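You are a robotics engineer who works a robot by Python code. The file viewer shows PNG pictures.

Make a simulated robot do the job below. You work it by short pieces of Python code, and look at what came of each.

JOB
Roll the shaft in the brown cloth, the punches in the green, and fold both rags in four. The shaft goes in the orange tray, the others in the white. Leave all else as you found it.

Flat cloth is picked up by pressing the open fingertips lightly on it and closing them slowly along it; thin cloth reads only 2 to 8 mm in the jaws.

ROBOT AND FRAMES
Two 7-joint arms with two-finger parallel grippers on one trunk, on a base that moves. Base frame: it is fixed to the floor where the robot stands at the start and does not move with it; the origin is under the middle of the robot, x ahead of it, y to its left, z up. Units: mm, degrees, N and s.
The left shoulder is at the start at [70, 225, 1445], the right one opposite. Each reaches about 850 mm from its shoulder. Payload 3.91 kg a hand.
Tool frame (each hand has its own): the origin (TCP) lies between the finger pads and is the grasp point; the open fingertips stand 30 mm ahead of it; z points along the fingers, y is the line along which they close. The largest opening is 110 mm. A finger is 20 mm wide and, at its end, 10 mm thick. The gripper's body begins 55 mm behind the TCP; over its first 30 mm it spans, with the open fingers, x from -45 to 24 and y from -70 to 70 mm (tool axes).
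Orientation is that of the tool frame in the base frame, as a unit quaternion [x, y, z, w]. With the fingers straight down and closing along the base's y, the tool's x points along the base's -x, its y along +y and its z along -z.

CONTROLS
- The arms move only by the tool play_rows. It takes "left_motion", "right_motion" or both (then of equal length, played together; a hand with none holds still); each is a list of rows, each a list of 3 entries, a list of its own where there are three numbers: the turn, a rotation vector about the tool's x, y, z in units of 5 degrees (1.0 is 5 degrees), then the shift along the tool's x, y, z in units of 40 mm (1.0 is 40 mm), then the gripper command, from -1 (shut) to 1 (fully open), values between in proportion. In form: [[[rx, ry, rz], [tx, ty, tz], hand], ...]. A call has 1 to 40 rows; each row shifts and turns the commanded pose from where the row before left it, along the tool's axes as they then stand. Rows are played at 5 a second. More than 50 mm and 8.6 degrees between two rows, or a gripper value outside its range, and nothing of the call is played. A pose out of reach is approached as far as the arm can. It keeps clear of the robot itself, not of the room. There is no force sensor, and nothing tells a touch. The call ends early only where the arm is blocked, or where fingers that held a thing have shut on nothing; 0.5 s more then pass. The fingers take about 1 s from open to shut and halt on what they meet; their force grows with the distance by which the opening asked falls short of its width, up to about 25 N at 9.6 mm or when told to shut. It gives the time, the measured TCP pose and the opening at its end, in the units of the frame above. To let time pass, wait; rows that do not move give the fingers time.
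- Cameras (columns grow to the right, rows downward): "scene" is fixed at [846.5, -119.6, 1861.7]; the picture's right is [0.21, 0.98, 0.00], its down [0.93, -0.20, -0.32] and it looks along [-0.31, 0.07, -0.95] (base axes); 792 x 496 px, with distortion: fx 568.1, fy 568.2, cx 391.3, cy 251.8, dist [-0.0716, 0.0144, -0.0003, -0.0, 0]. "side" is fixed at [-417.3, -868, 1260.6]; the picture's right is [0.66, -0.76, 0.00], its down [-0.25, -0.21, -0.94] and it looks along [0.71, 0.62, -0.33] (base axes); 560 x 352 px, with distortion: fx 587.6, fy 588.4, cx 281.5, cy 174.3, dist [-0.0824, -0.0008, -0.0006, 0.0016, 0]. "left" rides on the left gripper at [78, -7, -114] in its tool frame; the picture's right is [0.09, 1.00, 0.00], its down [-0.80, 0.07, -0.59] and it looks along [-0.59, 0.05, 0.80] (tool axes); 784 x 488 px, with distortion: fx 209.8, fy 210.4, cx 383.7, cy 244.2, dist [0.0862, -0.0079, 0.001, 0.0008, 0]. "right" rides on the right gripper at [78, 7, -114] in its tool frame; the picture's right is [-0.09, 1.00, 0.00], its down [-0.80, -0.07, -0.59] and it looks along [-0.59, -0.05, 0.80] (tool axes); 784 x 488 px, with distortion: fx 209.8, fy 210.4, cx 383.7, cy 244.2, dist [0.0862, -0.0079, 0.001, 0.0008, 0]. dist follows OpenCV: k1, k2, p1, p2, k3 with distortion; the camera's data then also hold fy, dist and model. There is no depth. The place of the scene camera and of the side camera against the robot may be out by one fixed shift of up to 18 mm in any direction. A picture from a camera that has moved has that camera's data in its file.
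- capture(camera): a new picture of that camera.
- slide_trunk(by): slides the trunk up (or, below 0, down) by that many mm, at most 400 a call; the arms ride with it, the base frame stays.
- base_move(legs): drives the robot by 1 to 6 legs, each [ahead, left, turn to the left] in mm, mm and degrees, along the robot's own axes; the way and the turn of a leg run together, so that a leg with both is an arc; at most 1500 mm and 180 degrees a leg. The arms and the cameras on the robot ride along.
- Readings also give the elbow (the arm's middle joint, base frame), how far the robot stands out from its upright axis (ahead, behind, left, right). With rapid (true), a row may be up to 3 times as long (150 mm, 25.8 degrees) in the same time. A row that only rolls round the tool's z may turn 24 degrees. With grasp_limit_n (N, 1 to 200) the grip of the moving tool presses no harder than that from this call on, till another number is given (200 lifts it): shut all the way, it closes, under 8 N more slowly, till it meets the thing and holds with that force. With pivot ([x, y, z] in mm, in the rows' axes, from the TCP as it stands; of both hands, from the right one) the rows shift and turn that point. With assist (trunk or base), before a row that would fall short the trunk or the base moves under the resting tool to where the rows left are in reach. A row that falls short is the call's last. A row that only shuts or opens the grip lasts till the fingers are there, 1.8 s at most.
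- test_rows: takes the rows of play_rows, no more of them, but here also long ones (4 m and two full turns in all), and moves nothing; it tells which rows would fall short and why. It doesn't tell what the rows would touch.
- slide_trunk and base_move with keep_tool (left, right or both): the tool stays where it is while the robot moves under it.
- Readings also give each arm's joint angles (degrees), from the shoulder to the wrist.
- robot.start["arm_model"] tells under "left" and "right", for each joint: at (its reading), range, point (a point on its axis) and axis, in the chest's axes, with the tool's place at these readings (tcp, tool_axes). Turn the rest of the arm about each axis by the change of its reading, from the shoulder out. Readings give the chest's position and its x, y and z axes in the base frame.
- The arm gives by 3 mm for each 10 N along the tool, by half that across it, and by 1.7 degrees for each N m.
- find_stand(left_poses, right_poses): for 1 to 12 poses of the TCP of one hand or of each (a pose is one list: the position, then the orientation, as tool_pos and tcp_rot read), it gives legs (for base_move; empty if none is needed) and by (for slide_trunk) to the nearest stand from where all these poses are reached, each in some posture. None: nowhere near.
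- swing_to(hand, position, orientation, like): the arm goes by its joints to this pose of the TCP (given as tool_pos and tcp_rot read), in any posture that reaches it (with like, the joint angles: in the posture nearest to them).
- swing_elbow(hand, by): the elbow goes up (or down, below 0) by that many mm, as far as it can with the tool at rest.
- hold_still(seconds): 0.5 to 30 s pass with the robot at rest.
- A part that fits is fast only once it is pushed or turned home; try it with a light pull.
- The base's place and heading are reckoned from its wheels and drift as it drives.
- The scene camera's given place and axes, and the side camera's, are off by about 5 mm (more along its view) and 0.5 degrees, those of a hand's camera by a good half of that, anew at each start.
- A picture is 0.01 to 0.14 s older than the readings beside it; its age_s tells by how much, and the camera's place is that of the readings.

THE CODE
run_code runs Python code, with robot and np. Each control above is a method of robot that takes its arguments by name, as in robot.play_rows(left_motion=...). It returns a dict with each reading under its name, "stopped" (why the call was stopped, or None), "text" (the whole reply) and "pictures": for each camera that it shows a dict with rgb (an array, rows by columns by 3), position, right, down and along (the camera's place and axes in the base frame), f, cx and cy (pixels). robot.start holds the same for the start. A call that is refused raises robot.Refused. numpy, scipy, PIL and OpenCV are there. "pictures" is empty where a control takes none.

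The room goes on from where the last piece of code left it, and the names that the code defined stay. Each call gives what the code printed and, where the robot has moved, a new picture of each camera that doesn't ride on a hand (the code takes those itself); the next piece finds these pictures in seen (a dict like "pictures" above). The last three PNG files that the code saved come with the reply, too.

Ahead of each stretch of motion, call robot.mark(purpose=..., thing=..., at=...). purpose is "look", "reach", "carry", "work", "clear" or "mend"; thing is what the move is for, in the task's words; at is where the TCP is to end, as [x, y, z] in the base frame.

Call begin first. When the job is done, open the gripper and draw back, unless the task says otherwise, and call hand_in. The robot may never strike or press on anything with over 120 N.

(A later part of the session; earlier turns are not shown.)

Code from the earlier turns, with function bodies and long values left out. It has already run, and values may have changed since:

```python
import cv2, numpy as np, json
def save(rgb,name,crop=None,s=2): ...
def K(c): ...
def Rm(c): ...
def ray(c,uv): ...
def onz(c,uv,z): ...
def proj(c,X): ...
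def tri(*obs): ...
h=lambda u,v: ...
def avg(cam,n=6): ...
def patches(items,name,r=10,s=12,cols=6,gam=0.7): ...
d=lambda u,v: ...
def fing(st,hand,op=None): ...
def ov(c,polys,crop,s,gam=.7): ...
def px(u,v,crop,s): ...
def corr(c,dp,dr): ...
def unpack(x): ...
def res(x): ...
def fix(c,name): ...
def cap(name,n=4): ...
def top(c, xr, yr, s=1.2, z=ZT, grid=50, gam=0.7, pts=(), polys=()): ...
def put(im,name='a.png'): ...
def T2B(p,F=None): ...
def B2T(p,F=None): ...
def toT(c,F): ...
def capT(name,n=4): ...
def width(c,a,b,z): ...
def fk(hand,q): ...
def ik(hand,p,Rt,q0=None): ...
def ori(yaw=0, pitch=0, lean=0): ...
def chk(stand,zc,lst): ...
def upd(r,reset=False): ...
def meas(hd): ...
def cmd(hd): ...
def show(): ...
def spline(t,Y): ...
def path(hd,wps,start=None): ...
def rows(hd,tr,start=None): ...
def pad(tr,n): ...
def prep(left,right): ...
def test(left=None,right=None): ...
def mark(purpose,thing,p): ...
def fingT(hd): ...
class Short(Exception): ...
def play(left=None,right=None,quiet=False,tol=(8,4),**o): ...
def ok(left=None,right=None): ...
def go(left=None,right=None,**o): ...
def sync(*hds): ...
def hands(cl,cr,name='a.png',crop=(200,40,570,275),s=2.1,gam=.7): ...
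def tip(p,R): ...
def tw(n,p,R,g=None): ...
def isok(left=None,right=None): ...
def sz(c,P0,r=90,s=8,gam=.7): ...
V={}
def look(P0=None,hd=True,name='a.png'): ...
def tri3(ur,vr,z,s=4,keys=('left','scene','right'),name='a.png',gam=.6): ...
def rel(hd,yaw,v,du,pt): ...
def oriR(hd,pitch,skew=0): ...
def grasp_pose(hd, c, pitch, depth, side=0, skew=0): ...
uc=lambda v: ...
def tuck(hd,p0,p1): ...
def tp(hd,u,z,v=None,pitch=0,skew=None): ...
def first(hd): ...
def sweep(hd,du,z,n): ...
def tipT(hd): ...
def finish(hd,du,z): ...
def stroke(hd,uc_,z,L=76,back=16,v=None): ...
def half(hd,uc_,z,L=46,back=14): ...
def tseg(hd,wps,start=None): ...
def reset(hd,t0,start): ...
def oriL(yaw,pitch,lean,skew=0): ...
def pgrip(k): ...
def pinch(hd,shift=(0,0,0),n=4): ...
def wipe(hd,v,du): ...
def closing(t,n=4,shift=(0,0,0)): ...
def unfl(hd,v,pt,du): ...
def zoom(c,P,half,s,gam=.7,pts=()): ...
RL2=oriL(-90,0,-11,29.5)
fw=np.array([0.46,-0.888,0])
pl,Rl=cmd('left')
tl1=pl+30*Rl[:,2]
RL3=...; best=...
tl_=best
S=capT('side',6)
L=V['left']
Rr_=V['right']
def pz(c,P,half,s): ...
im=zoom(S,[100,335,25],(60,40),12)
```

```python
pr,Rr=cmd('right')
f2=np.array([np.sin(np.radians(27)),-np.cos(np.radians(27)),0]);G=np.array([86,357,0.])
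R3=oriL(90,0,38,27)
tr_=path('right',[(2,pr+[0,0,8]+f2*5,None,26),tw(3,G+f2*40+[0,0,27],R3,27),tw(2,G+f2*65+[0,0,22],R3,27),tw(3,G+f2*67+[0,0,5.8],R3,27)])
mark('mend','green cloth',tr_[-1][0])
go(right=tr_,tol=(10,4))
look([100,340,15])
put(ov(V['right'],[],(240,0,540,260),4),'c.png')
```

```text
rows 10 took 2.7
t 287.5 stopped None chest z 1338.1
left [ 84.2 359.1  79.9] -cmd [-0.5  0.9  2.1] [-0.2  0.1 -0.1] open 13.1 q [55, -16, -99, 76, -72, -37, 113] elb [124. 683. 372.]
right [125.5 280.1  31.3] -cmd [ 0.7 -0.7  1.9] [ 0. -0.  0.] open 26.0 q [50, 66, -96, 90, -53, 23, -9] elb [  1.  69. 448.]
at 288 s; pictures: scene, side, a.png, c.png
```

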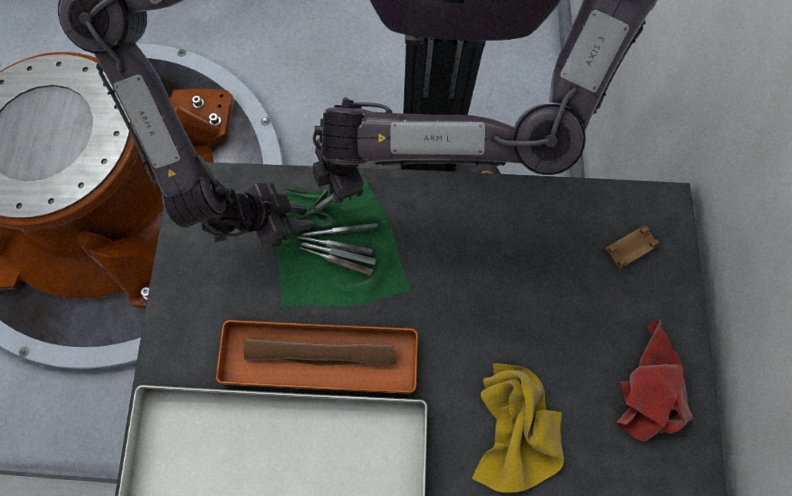

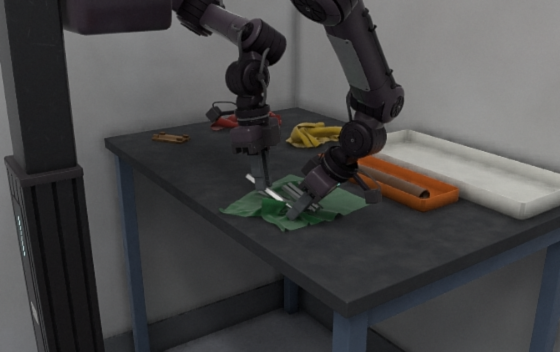

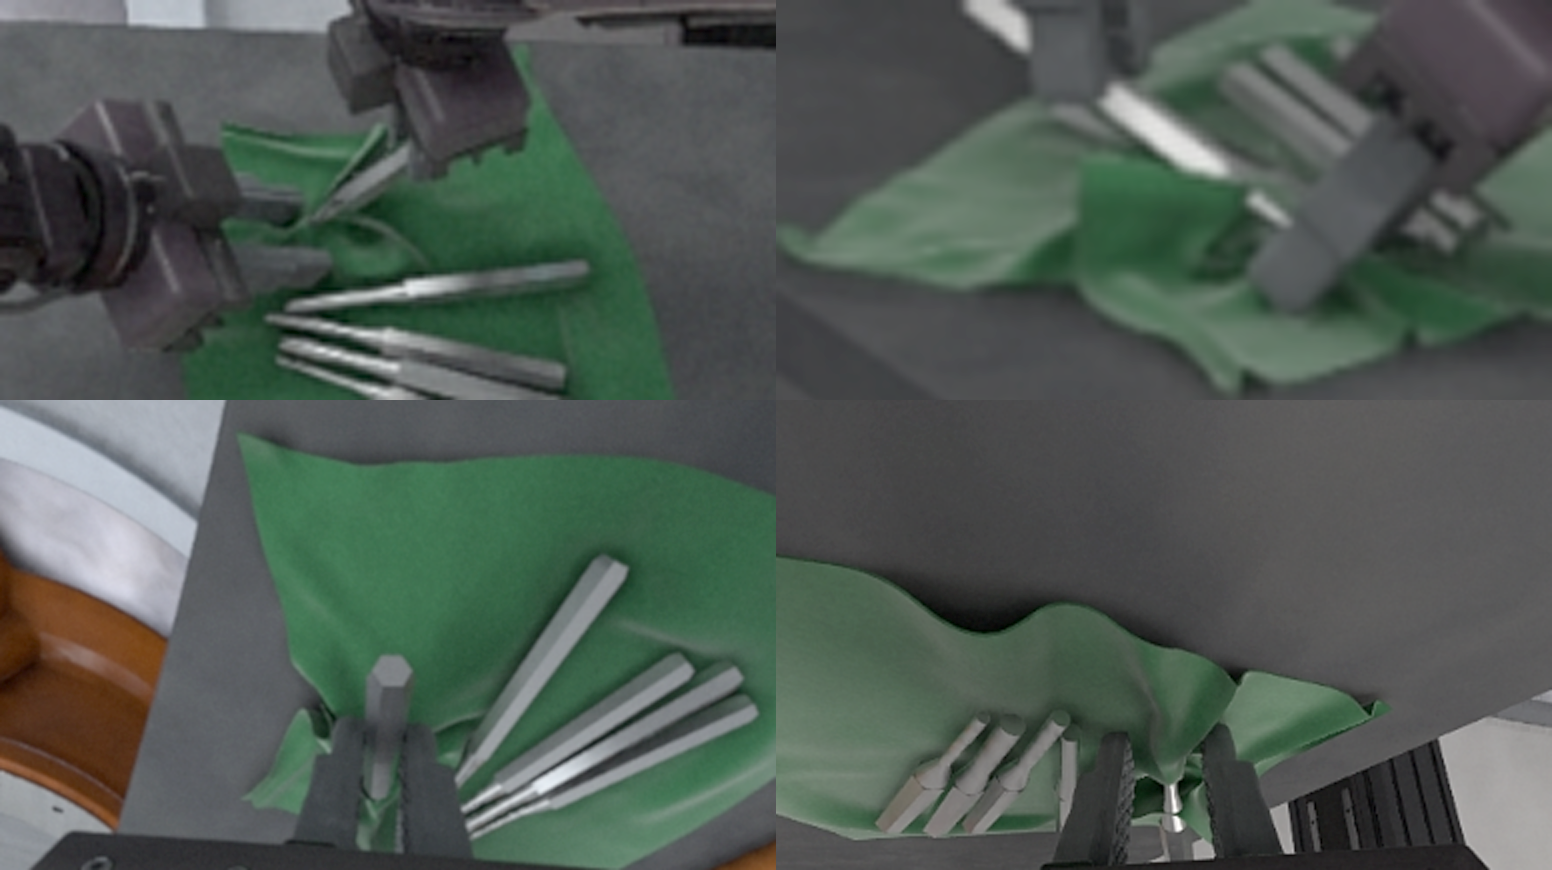

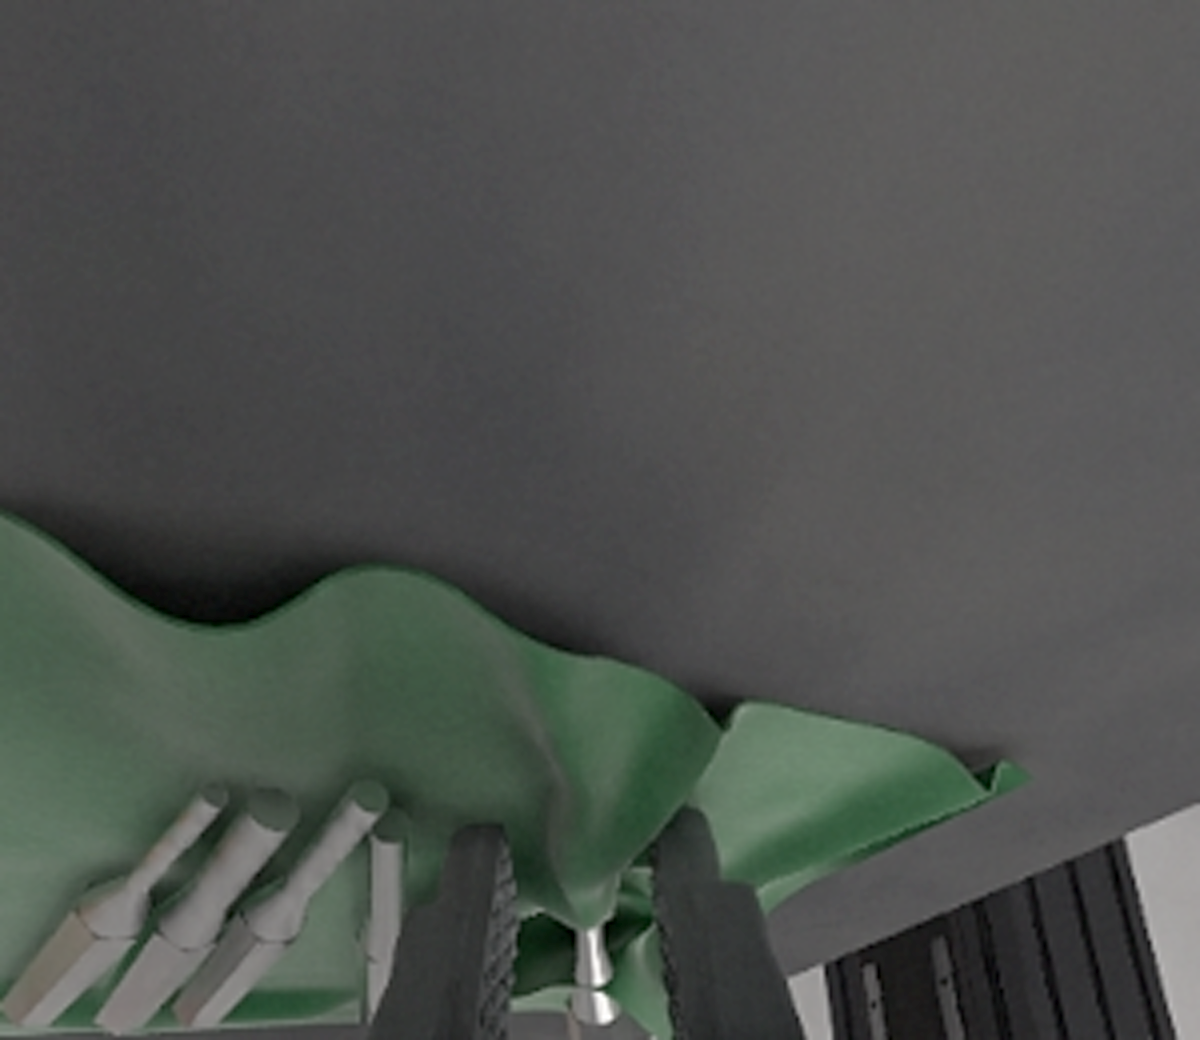

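```python
pts=[G+f2*t for t in (60,80,99,120)]
put(np.hstack([top(V['right'],(40,220),(220,380),4.5,z=3,grid=20,pts=pts),top(V['scene'],(40,220),(220,380),4.5,z=10,grid=20,pts=pts)]),'b.png')
```

```text
at 288 s; pictures: b.png
```

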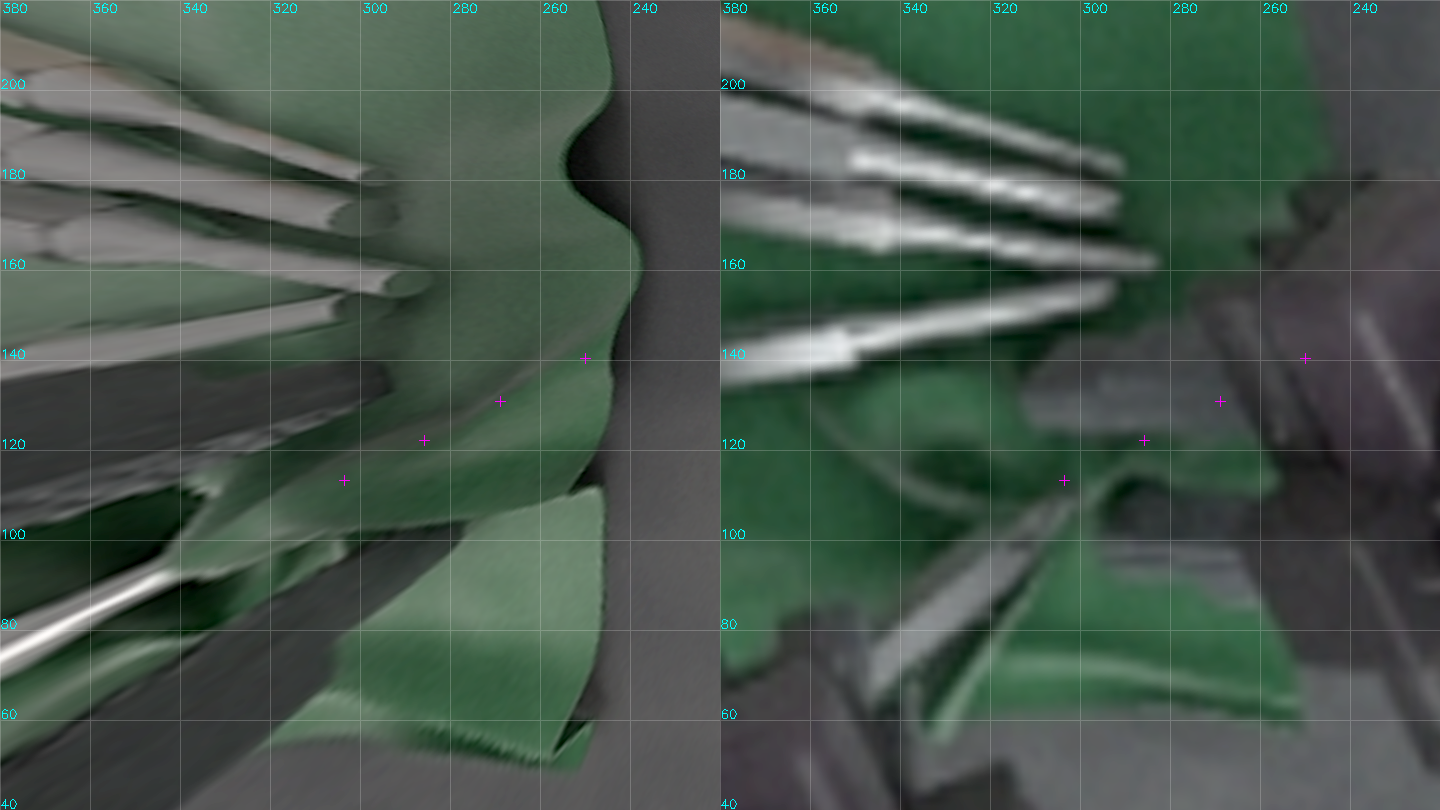

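```python
tr_=path('right',[tw(8,G+f2*25+[0,0,5.6],R3,27)])
mark('mend','green cloth',tr_[-1][0])
go(right=tr_,tol=(10,4))
look([100,340,15])
put(ov(V['right'],[],(240,0,540,260),4),'c.png')
```

```text
rows 8 took 2.0
t 289.5 stopped None chest z 1338.0
left [ 83.7 360.   79.8] -cmd [-1.   1.8  2. ] [-0.   0.2 -0.1] open 13.1 q [55, -16, -99, 76, -72, -37, 114] elb [125. 683. 372.]
right [108.1 314.6  31.6] -cmd [ 2.3 -3.6  2.4] [-0.4 -0.3 -0.2] open 26.0 q [48, 66, -95, 96, -50, 18, -4] elb [ -4.  69. 444.]
at 290 s; pictures: scene, side, a.png, c.png
```

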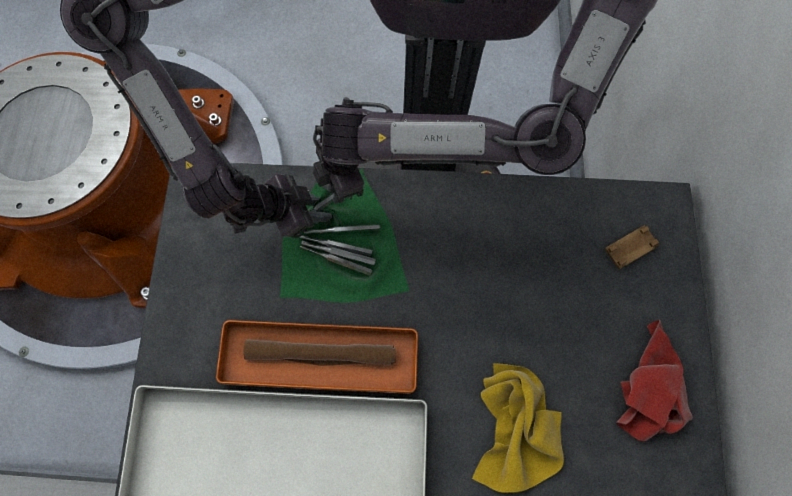

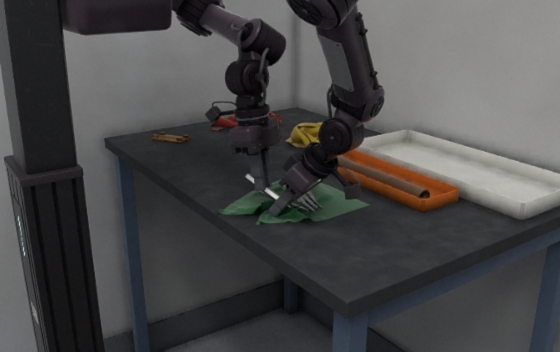

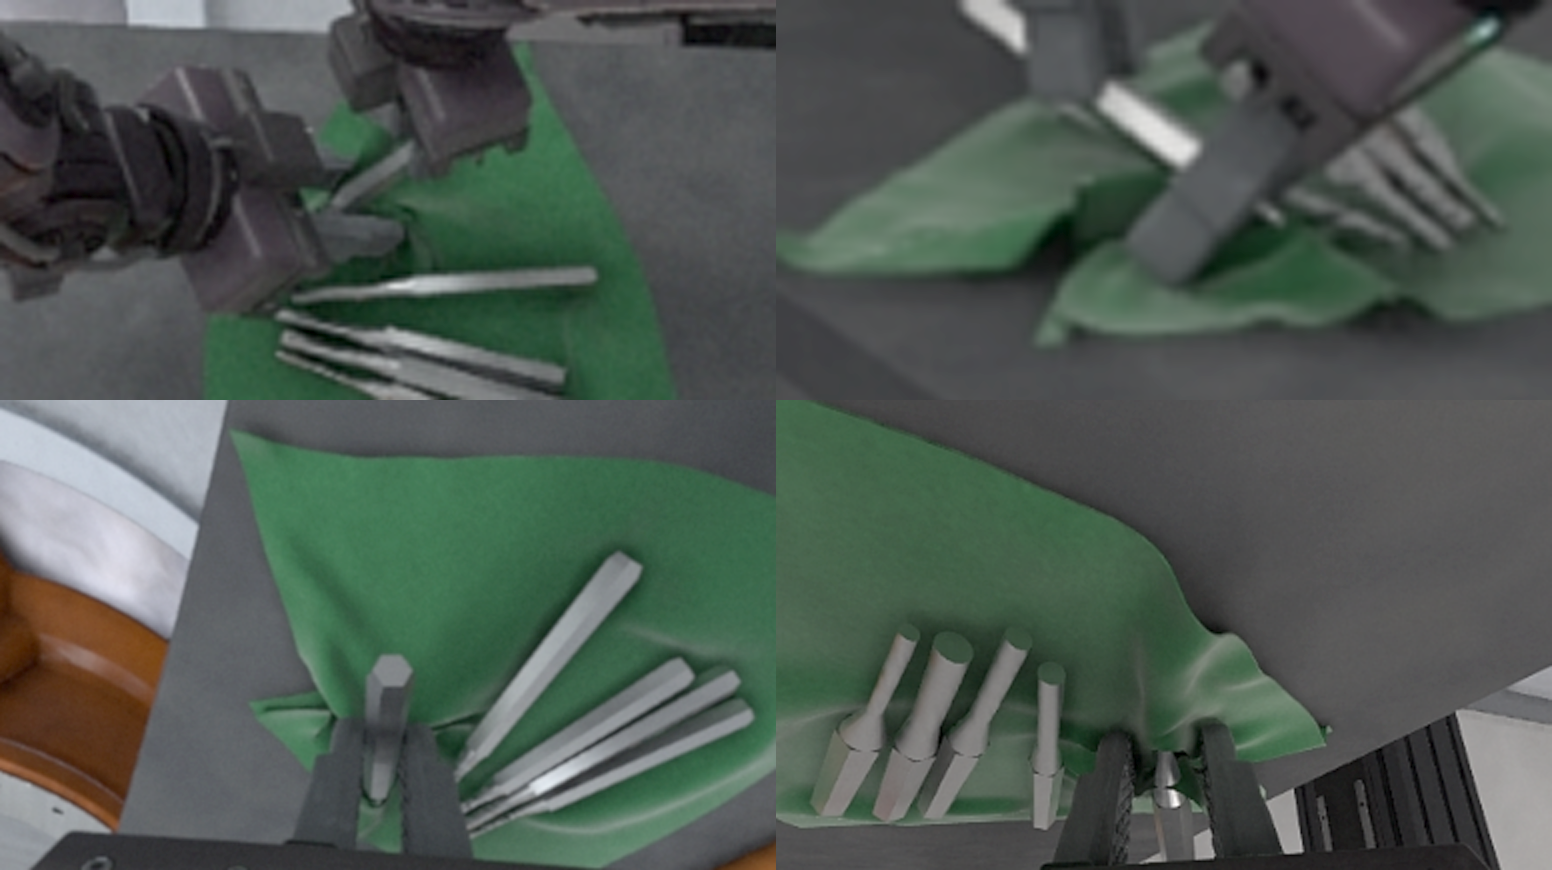

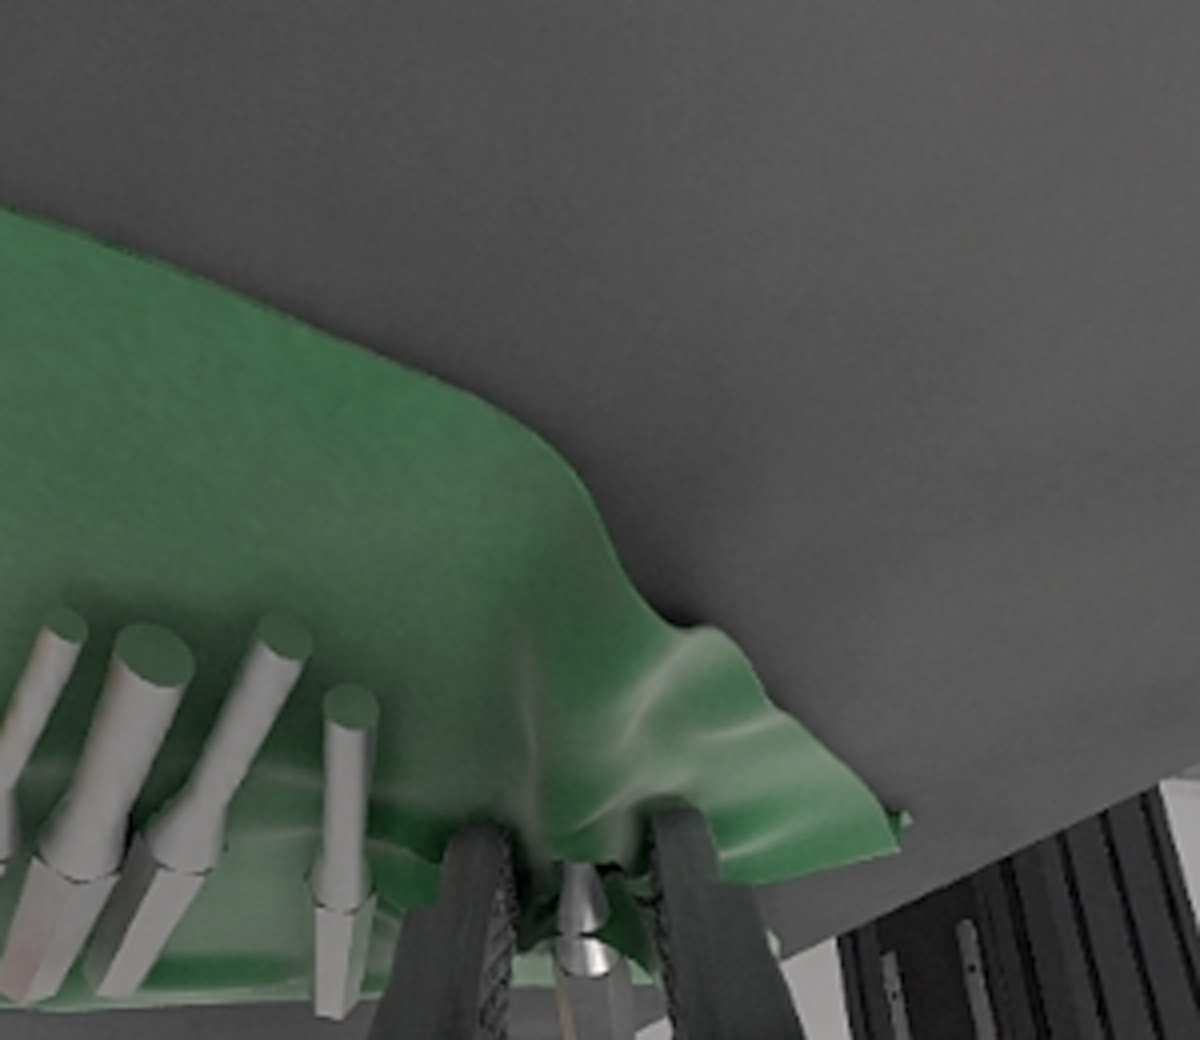

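```python
L=V['left'];Rr_=V['right'];S=capT('side',6)
# head centre: left cam & side cam ; shoulder centre: right cam & side cam
put(np.hstack([top(Rr_,(20,200),(230,390),4.5,z=3,grid=20,pts=pts),top(V['scene'],(20,200),(230,390),4.5,z=10,grid=20,pts=pts)]),'b.png')
hd3=tri((L,np.array([[320+(463+.5)/7-.5,140+(242+.5)/7-.5]])),(S,np.array([[215+(372-5.5)/12,161+(170-5.5)/12]])))
print(hd3)
sh=np.array([[240+(583+.5)/4-.5,(955+.5)/4-.5]])
H=hd3[0]
d=ray(Rr_,sh)[0];o=np.array(Rr_['position'])
ts=np.linspace(50,250,2001);P=o+ts[:,None]*d;dist=np.linalg.norm(P-H,axis=1);i=np.argmin(abs(dist-90)+(ts>np.dot(H-o,d))*1e3)
print(P[i],dist[i]);u=(P[i]-H)/90;print(u,H+u*150)
put(zoom(S,[100,335,25],(60,40),10,pts=[H,P[i],H+u*150]),'a.png')
```

```text
(array([ 66.2, 391.8,  71.4]), [0.5, 0.5])
[103.7528844  321.59864073  29.3986023 ] 90.01426208900035
[ 0.41725427 -0.7800151  -0.4666822 ] [128.78814066 274.79773454   1.3976705 ]
at 290 s; pictures: b.png, a.png
```

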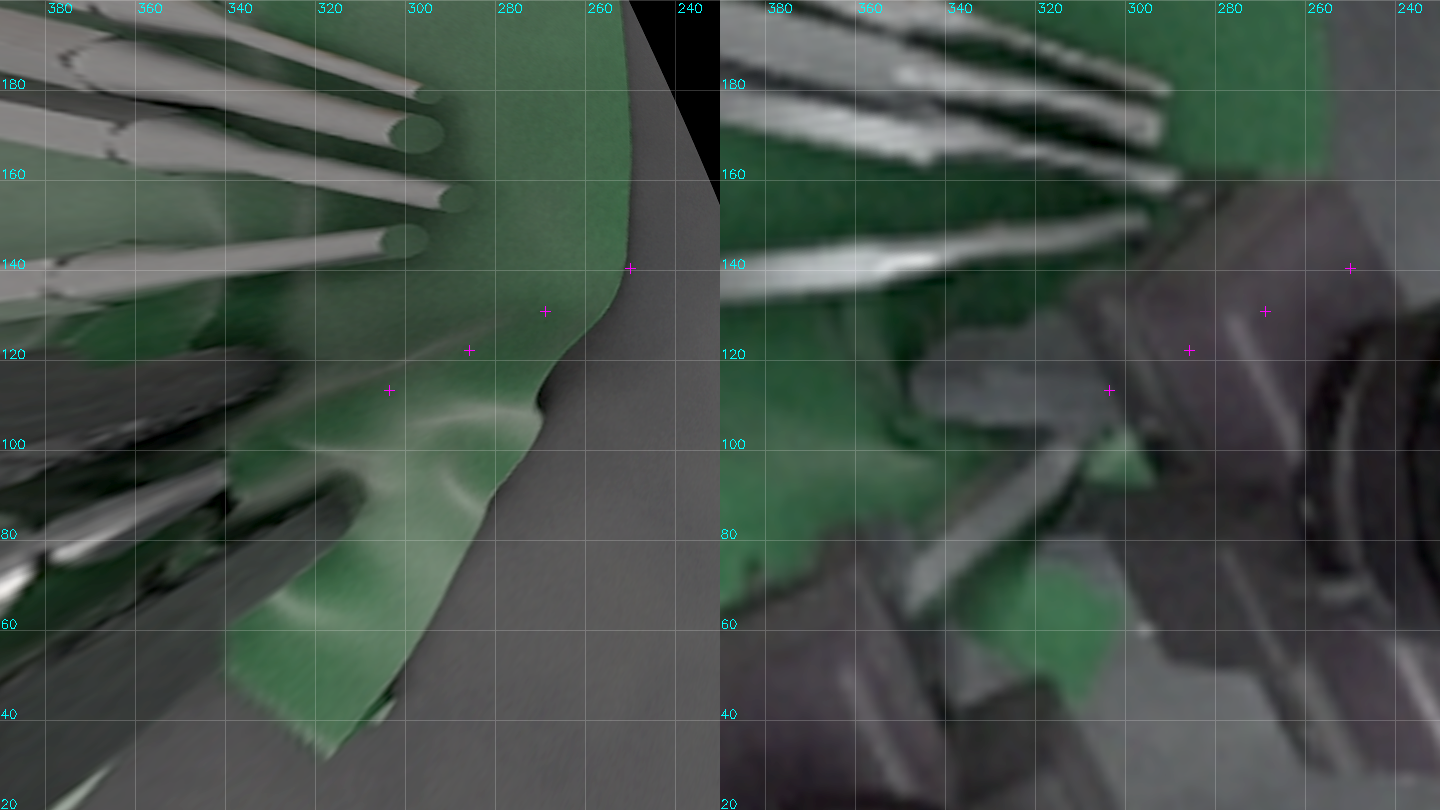

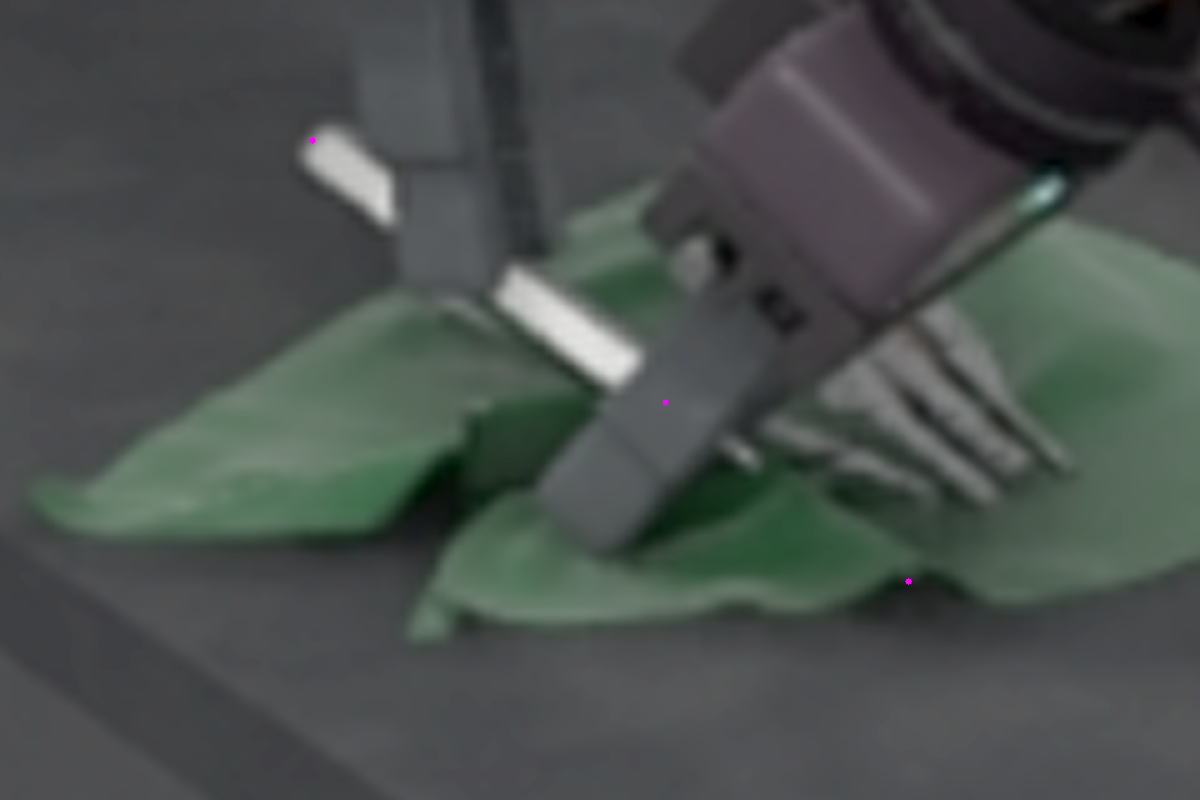

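```python
pl,Rl=cmd('left');tl1=pl+30*Rl[:,2];print(tl1)
best=None
for ln,f,sk,side in ((-15,16,16,6),(-17,14,16,6),(-17,10,16,6),(-19,8,15,6)):
    RL3=oriL(-90,0,ln,sk)
    dz=-111*(np.sin(np.radians(27.5))-np.sin(np.radians(27.5+ln+9)))+1.5
    tgt=tl1+f2*f+np.array([.891,.454,0])*side+[0,0,dz]
    t=path('left',[tw(7,tgt,RL3,0)])
    if isok(t,None): best=t;print(ln,f,tgt);break
tl_=best
mark('mend','punches',tl_[-1][0])
go(left=tl_,tol=(10,4))
look([100,340,15])
put(ov(V['right'],[],(240,0,540,260),4),'c.png')
```

```text
[ 86.82743482 354.00251329  48.2       ]
-15 16 [ 99.43728281 342.4704089   39.1275401 ]
rows 7 took 1.8
t 291.3 stopped None chest z 1338.0
left [ 97.4 355.5  70. ] -cmd [0.1 5.5 1.9] [ 1.1 -0.   0. ] open 13.1 q [57, -13, -102, 78, -62, -34, 98] elb [135. 700. 376.]
right [108.4 313.3  31.5] -cmd [ 2.7 -5.   2.3] [-0.7 -0.4 -0.3] open 25.8 q [48, 67, -95, 96, -49, 18, -4] elb [ -5.  68. 445.]
at 292 s; pictures: scene, side, a.png, c.png
```

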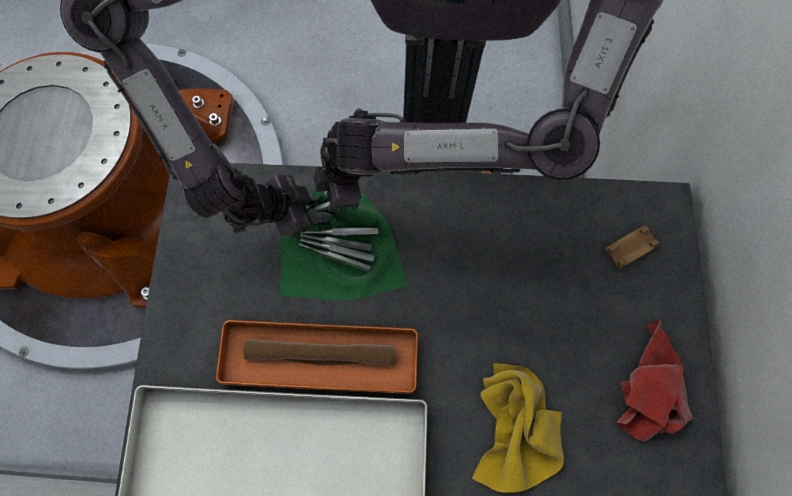

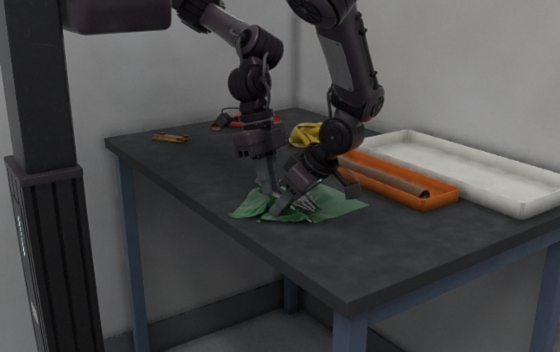

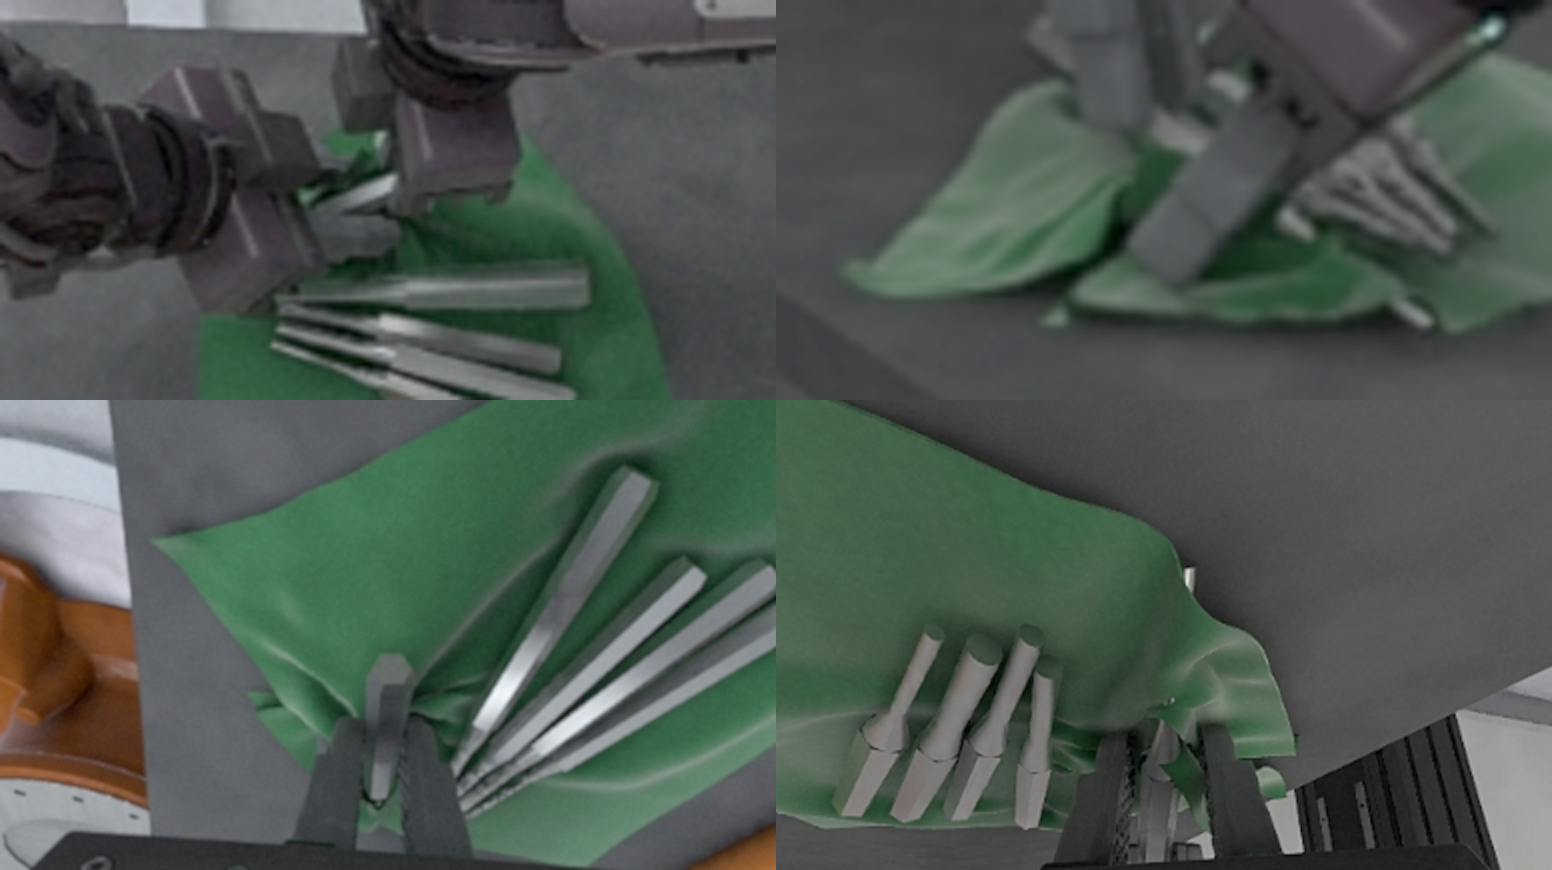

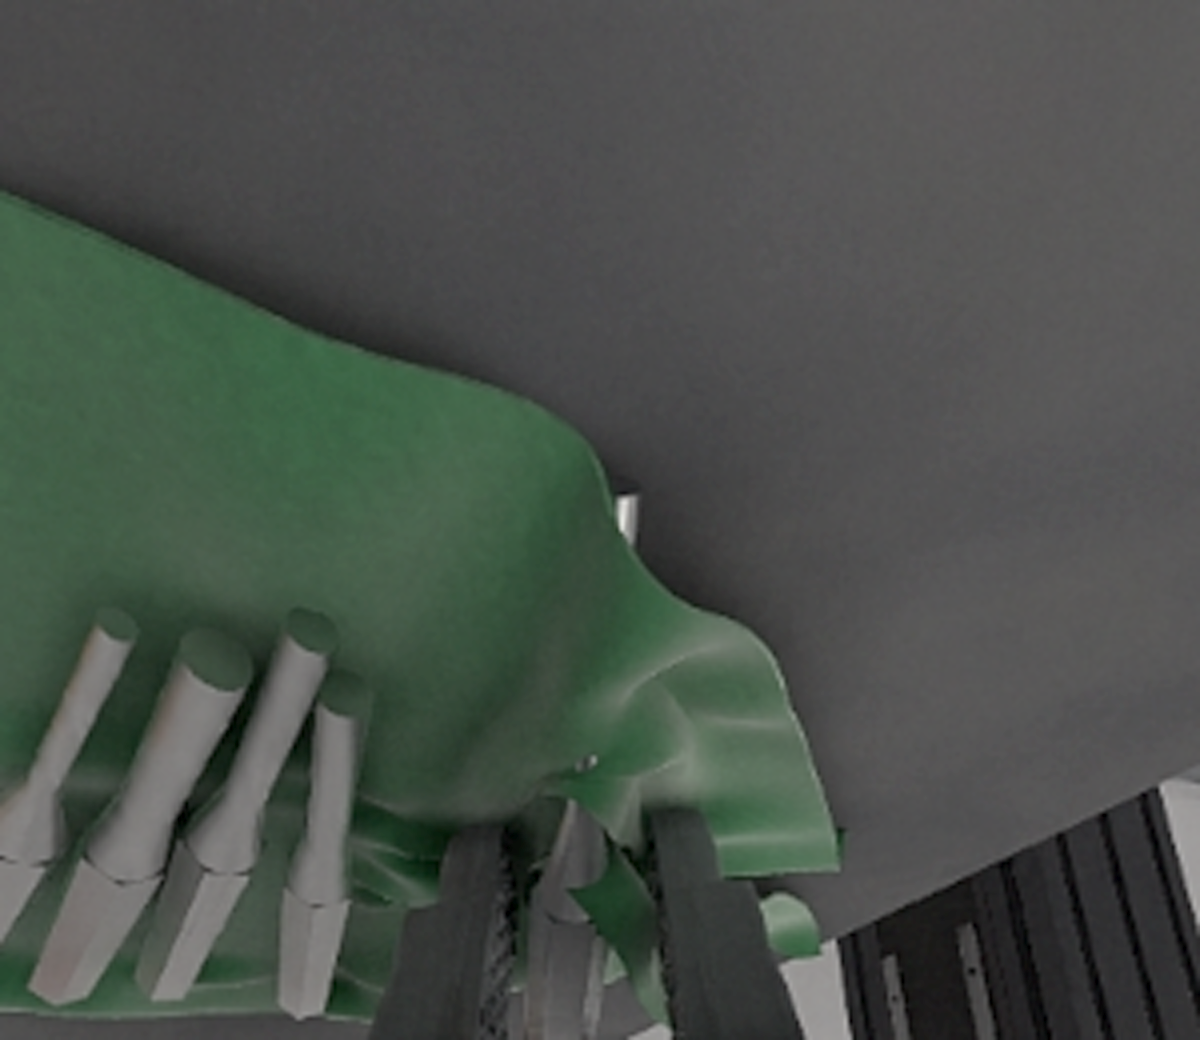

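```python
pl,Rl=cmd('left');tl1=pl+30*Rl[:,2];print(tl1)
f3=np.array([np.sin(np.radians(16)),-np.cos(np.radians(16)),0])
RL4=oriL(-90,0,-40,16)
tgt=tl1-f3*11+[0,0,-19]
RLm=oriL(-90,0,-27,16)
tl_=path('left',[tw(4,tl1-f3*6+[0,0,-9],RLm,0),tw(4,tgt,RL4,0)])
mark('mend','punches',tl_[-1][0])
go(left=tl_,tol=(10,4))
look([100,340,15])
put(ov(V['right'],[],(240,0,540,260),4),'c.png')
```

```text
[ 99.43728281 342.4704089   39.1275401 ]
rows 8 took 2.6
t 293.9 stopped None chest z 1337.2
left [ 90.9 373.8  45.4] -cmd [-0.2  2.2  2.3] [0.3 0.2 0.3] open 13.1 q [57, 5, -120, 94, -10, -35, 75] elb [142. 795. 365.]
right [107.2 315.3  31.5] -cmd [ 1.4 -2.9  2.3] [-0.2 -0.3 -0.2] open 26.0 q [48, 67, -95, 96, -49, 18, -4] elb [ -5.  68. 444.]
at 294 s; pictures: scene, side, a.png, c.png
```

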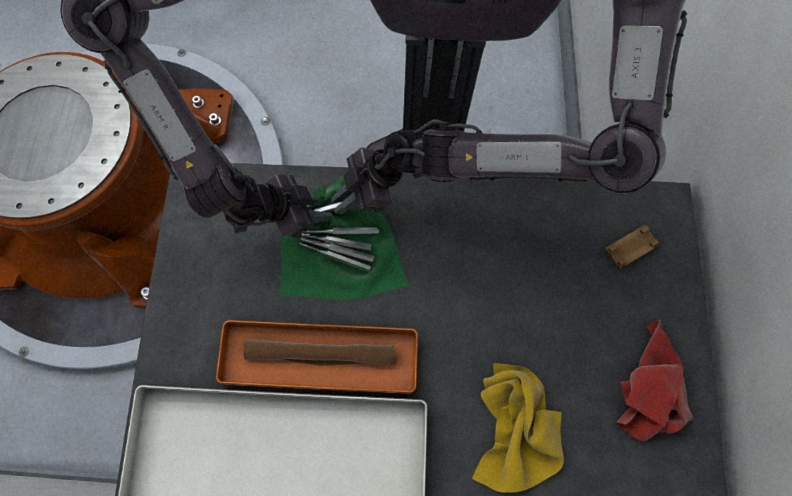

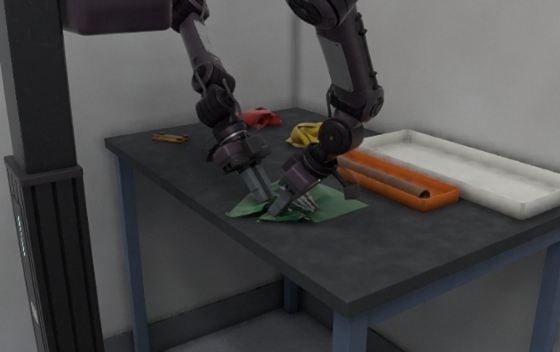

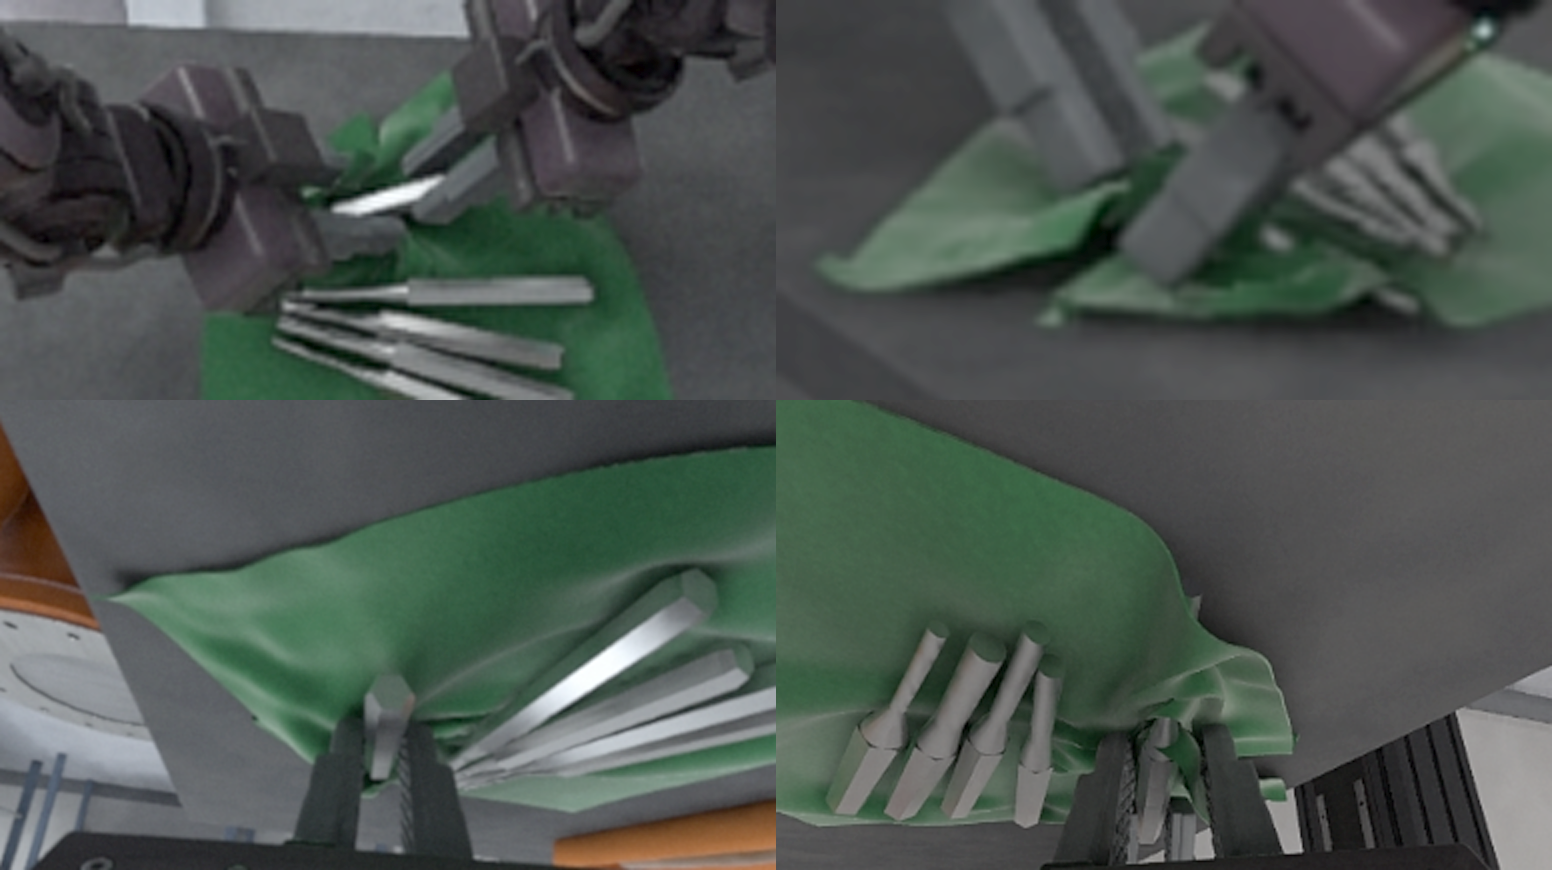

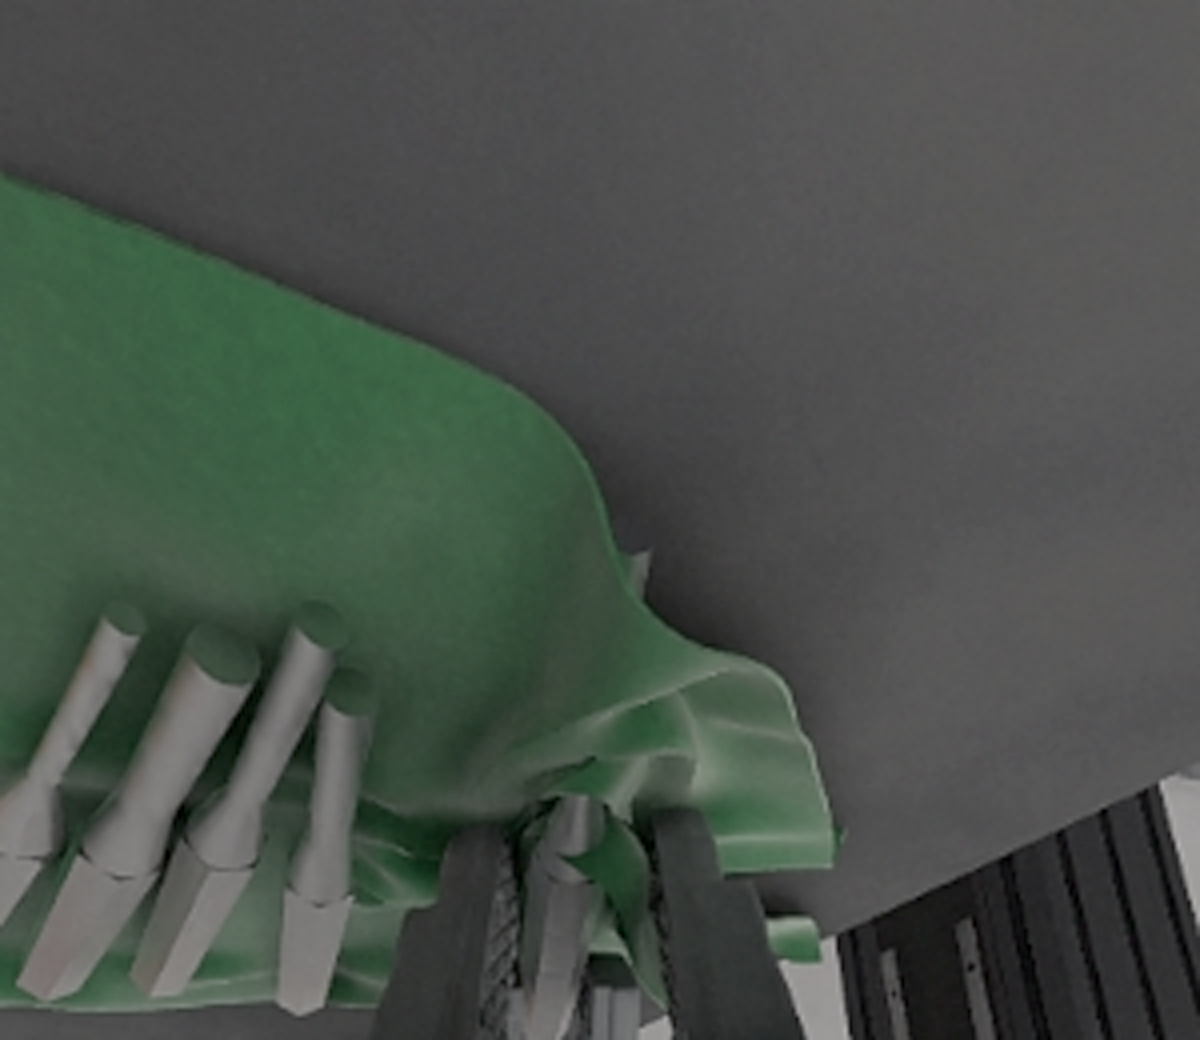

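```python
L=V['left'];Rr_=V['right'];S=capT('side',6)
print(pz(S,[110,300,15],(45,30),14));
put(zoom(S,[110,300,15],(45,30),14),'a.png')
tipuv=np.array([[240+(638+.5)/4-.5,(553+.5)/4-.5]])
for z in (1.5,5,10,15): print(z,onz(Rr_,tipuv,z))
put(ov(Rr_,[],(350,110,450,230),9),'b.png')
put(ov(L,[],(320,150,450,260),8),'c.png')
```

```text
(245, 180)
1.5 [[119.454467   263.72464526   1.5       ]]
5 [[121.46019123 260.38312255   5.        ]]
10 [[124.32551155 255.60951868  10.        ]]
15 [[127.19083188 250.83591481  15.        ]]
at 294 s; pictures: a.png, b.png, c.png
```

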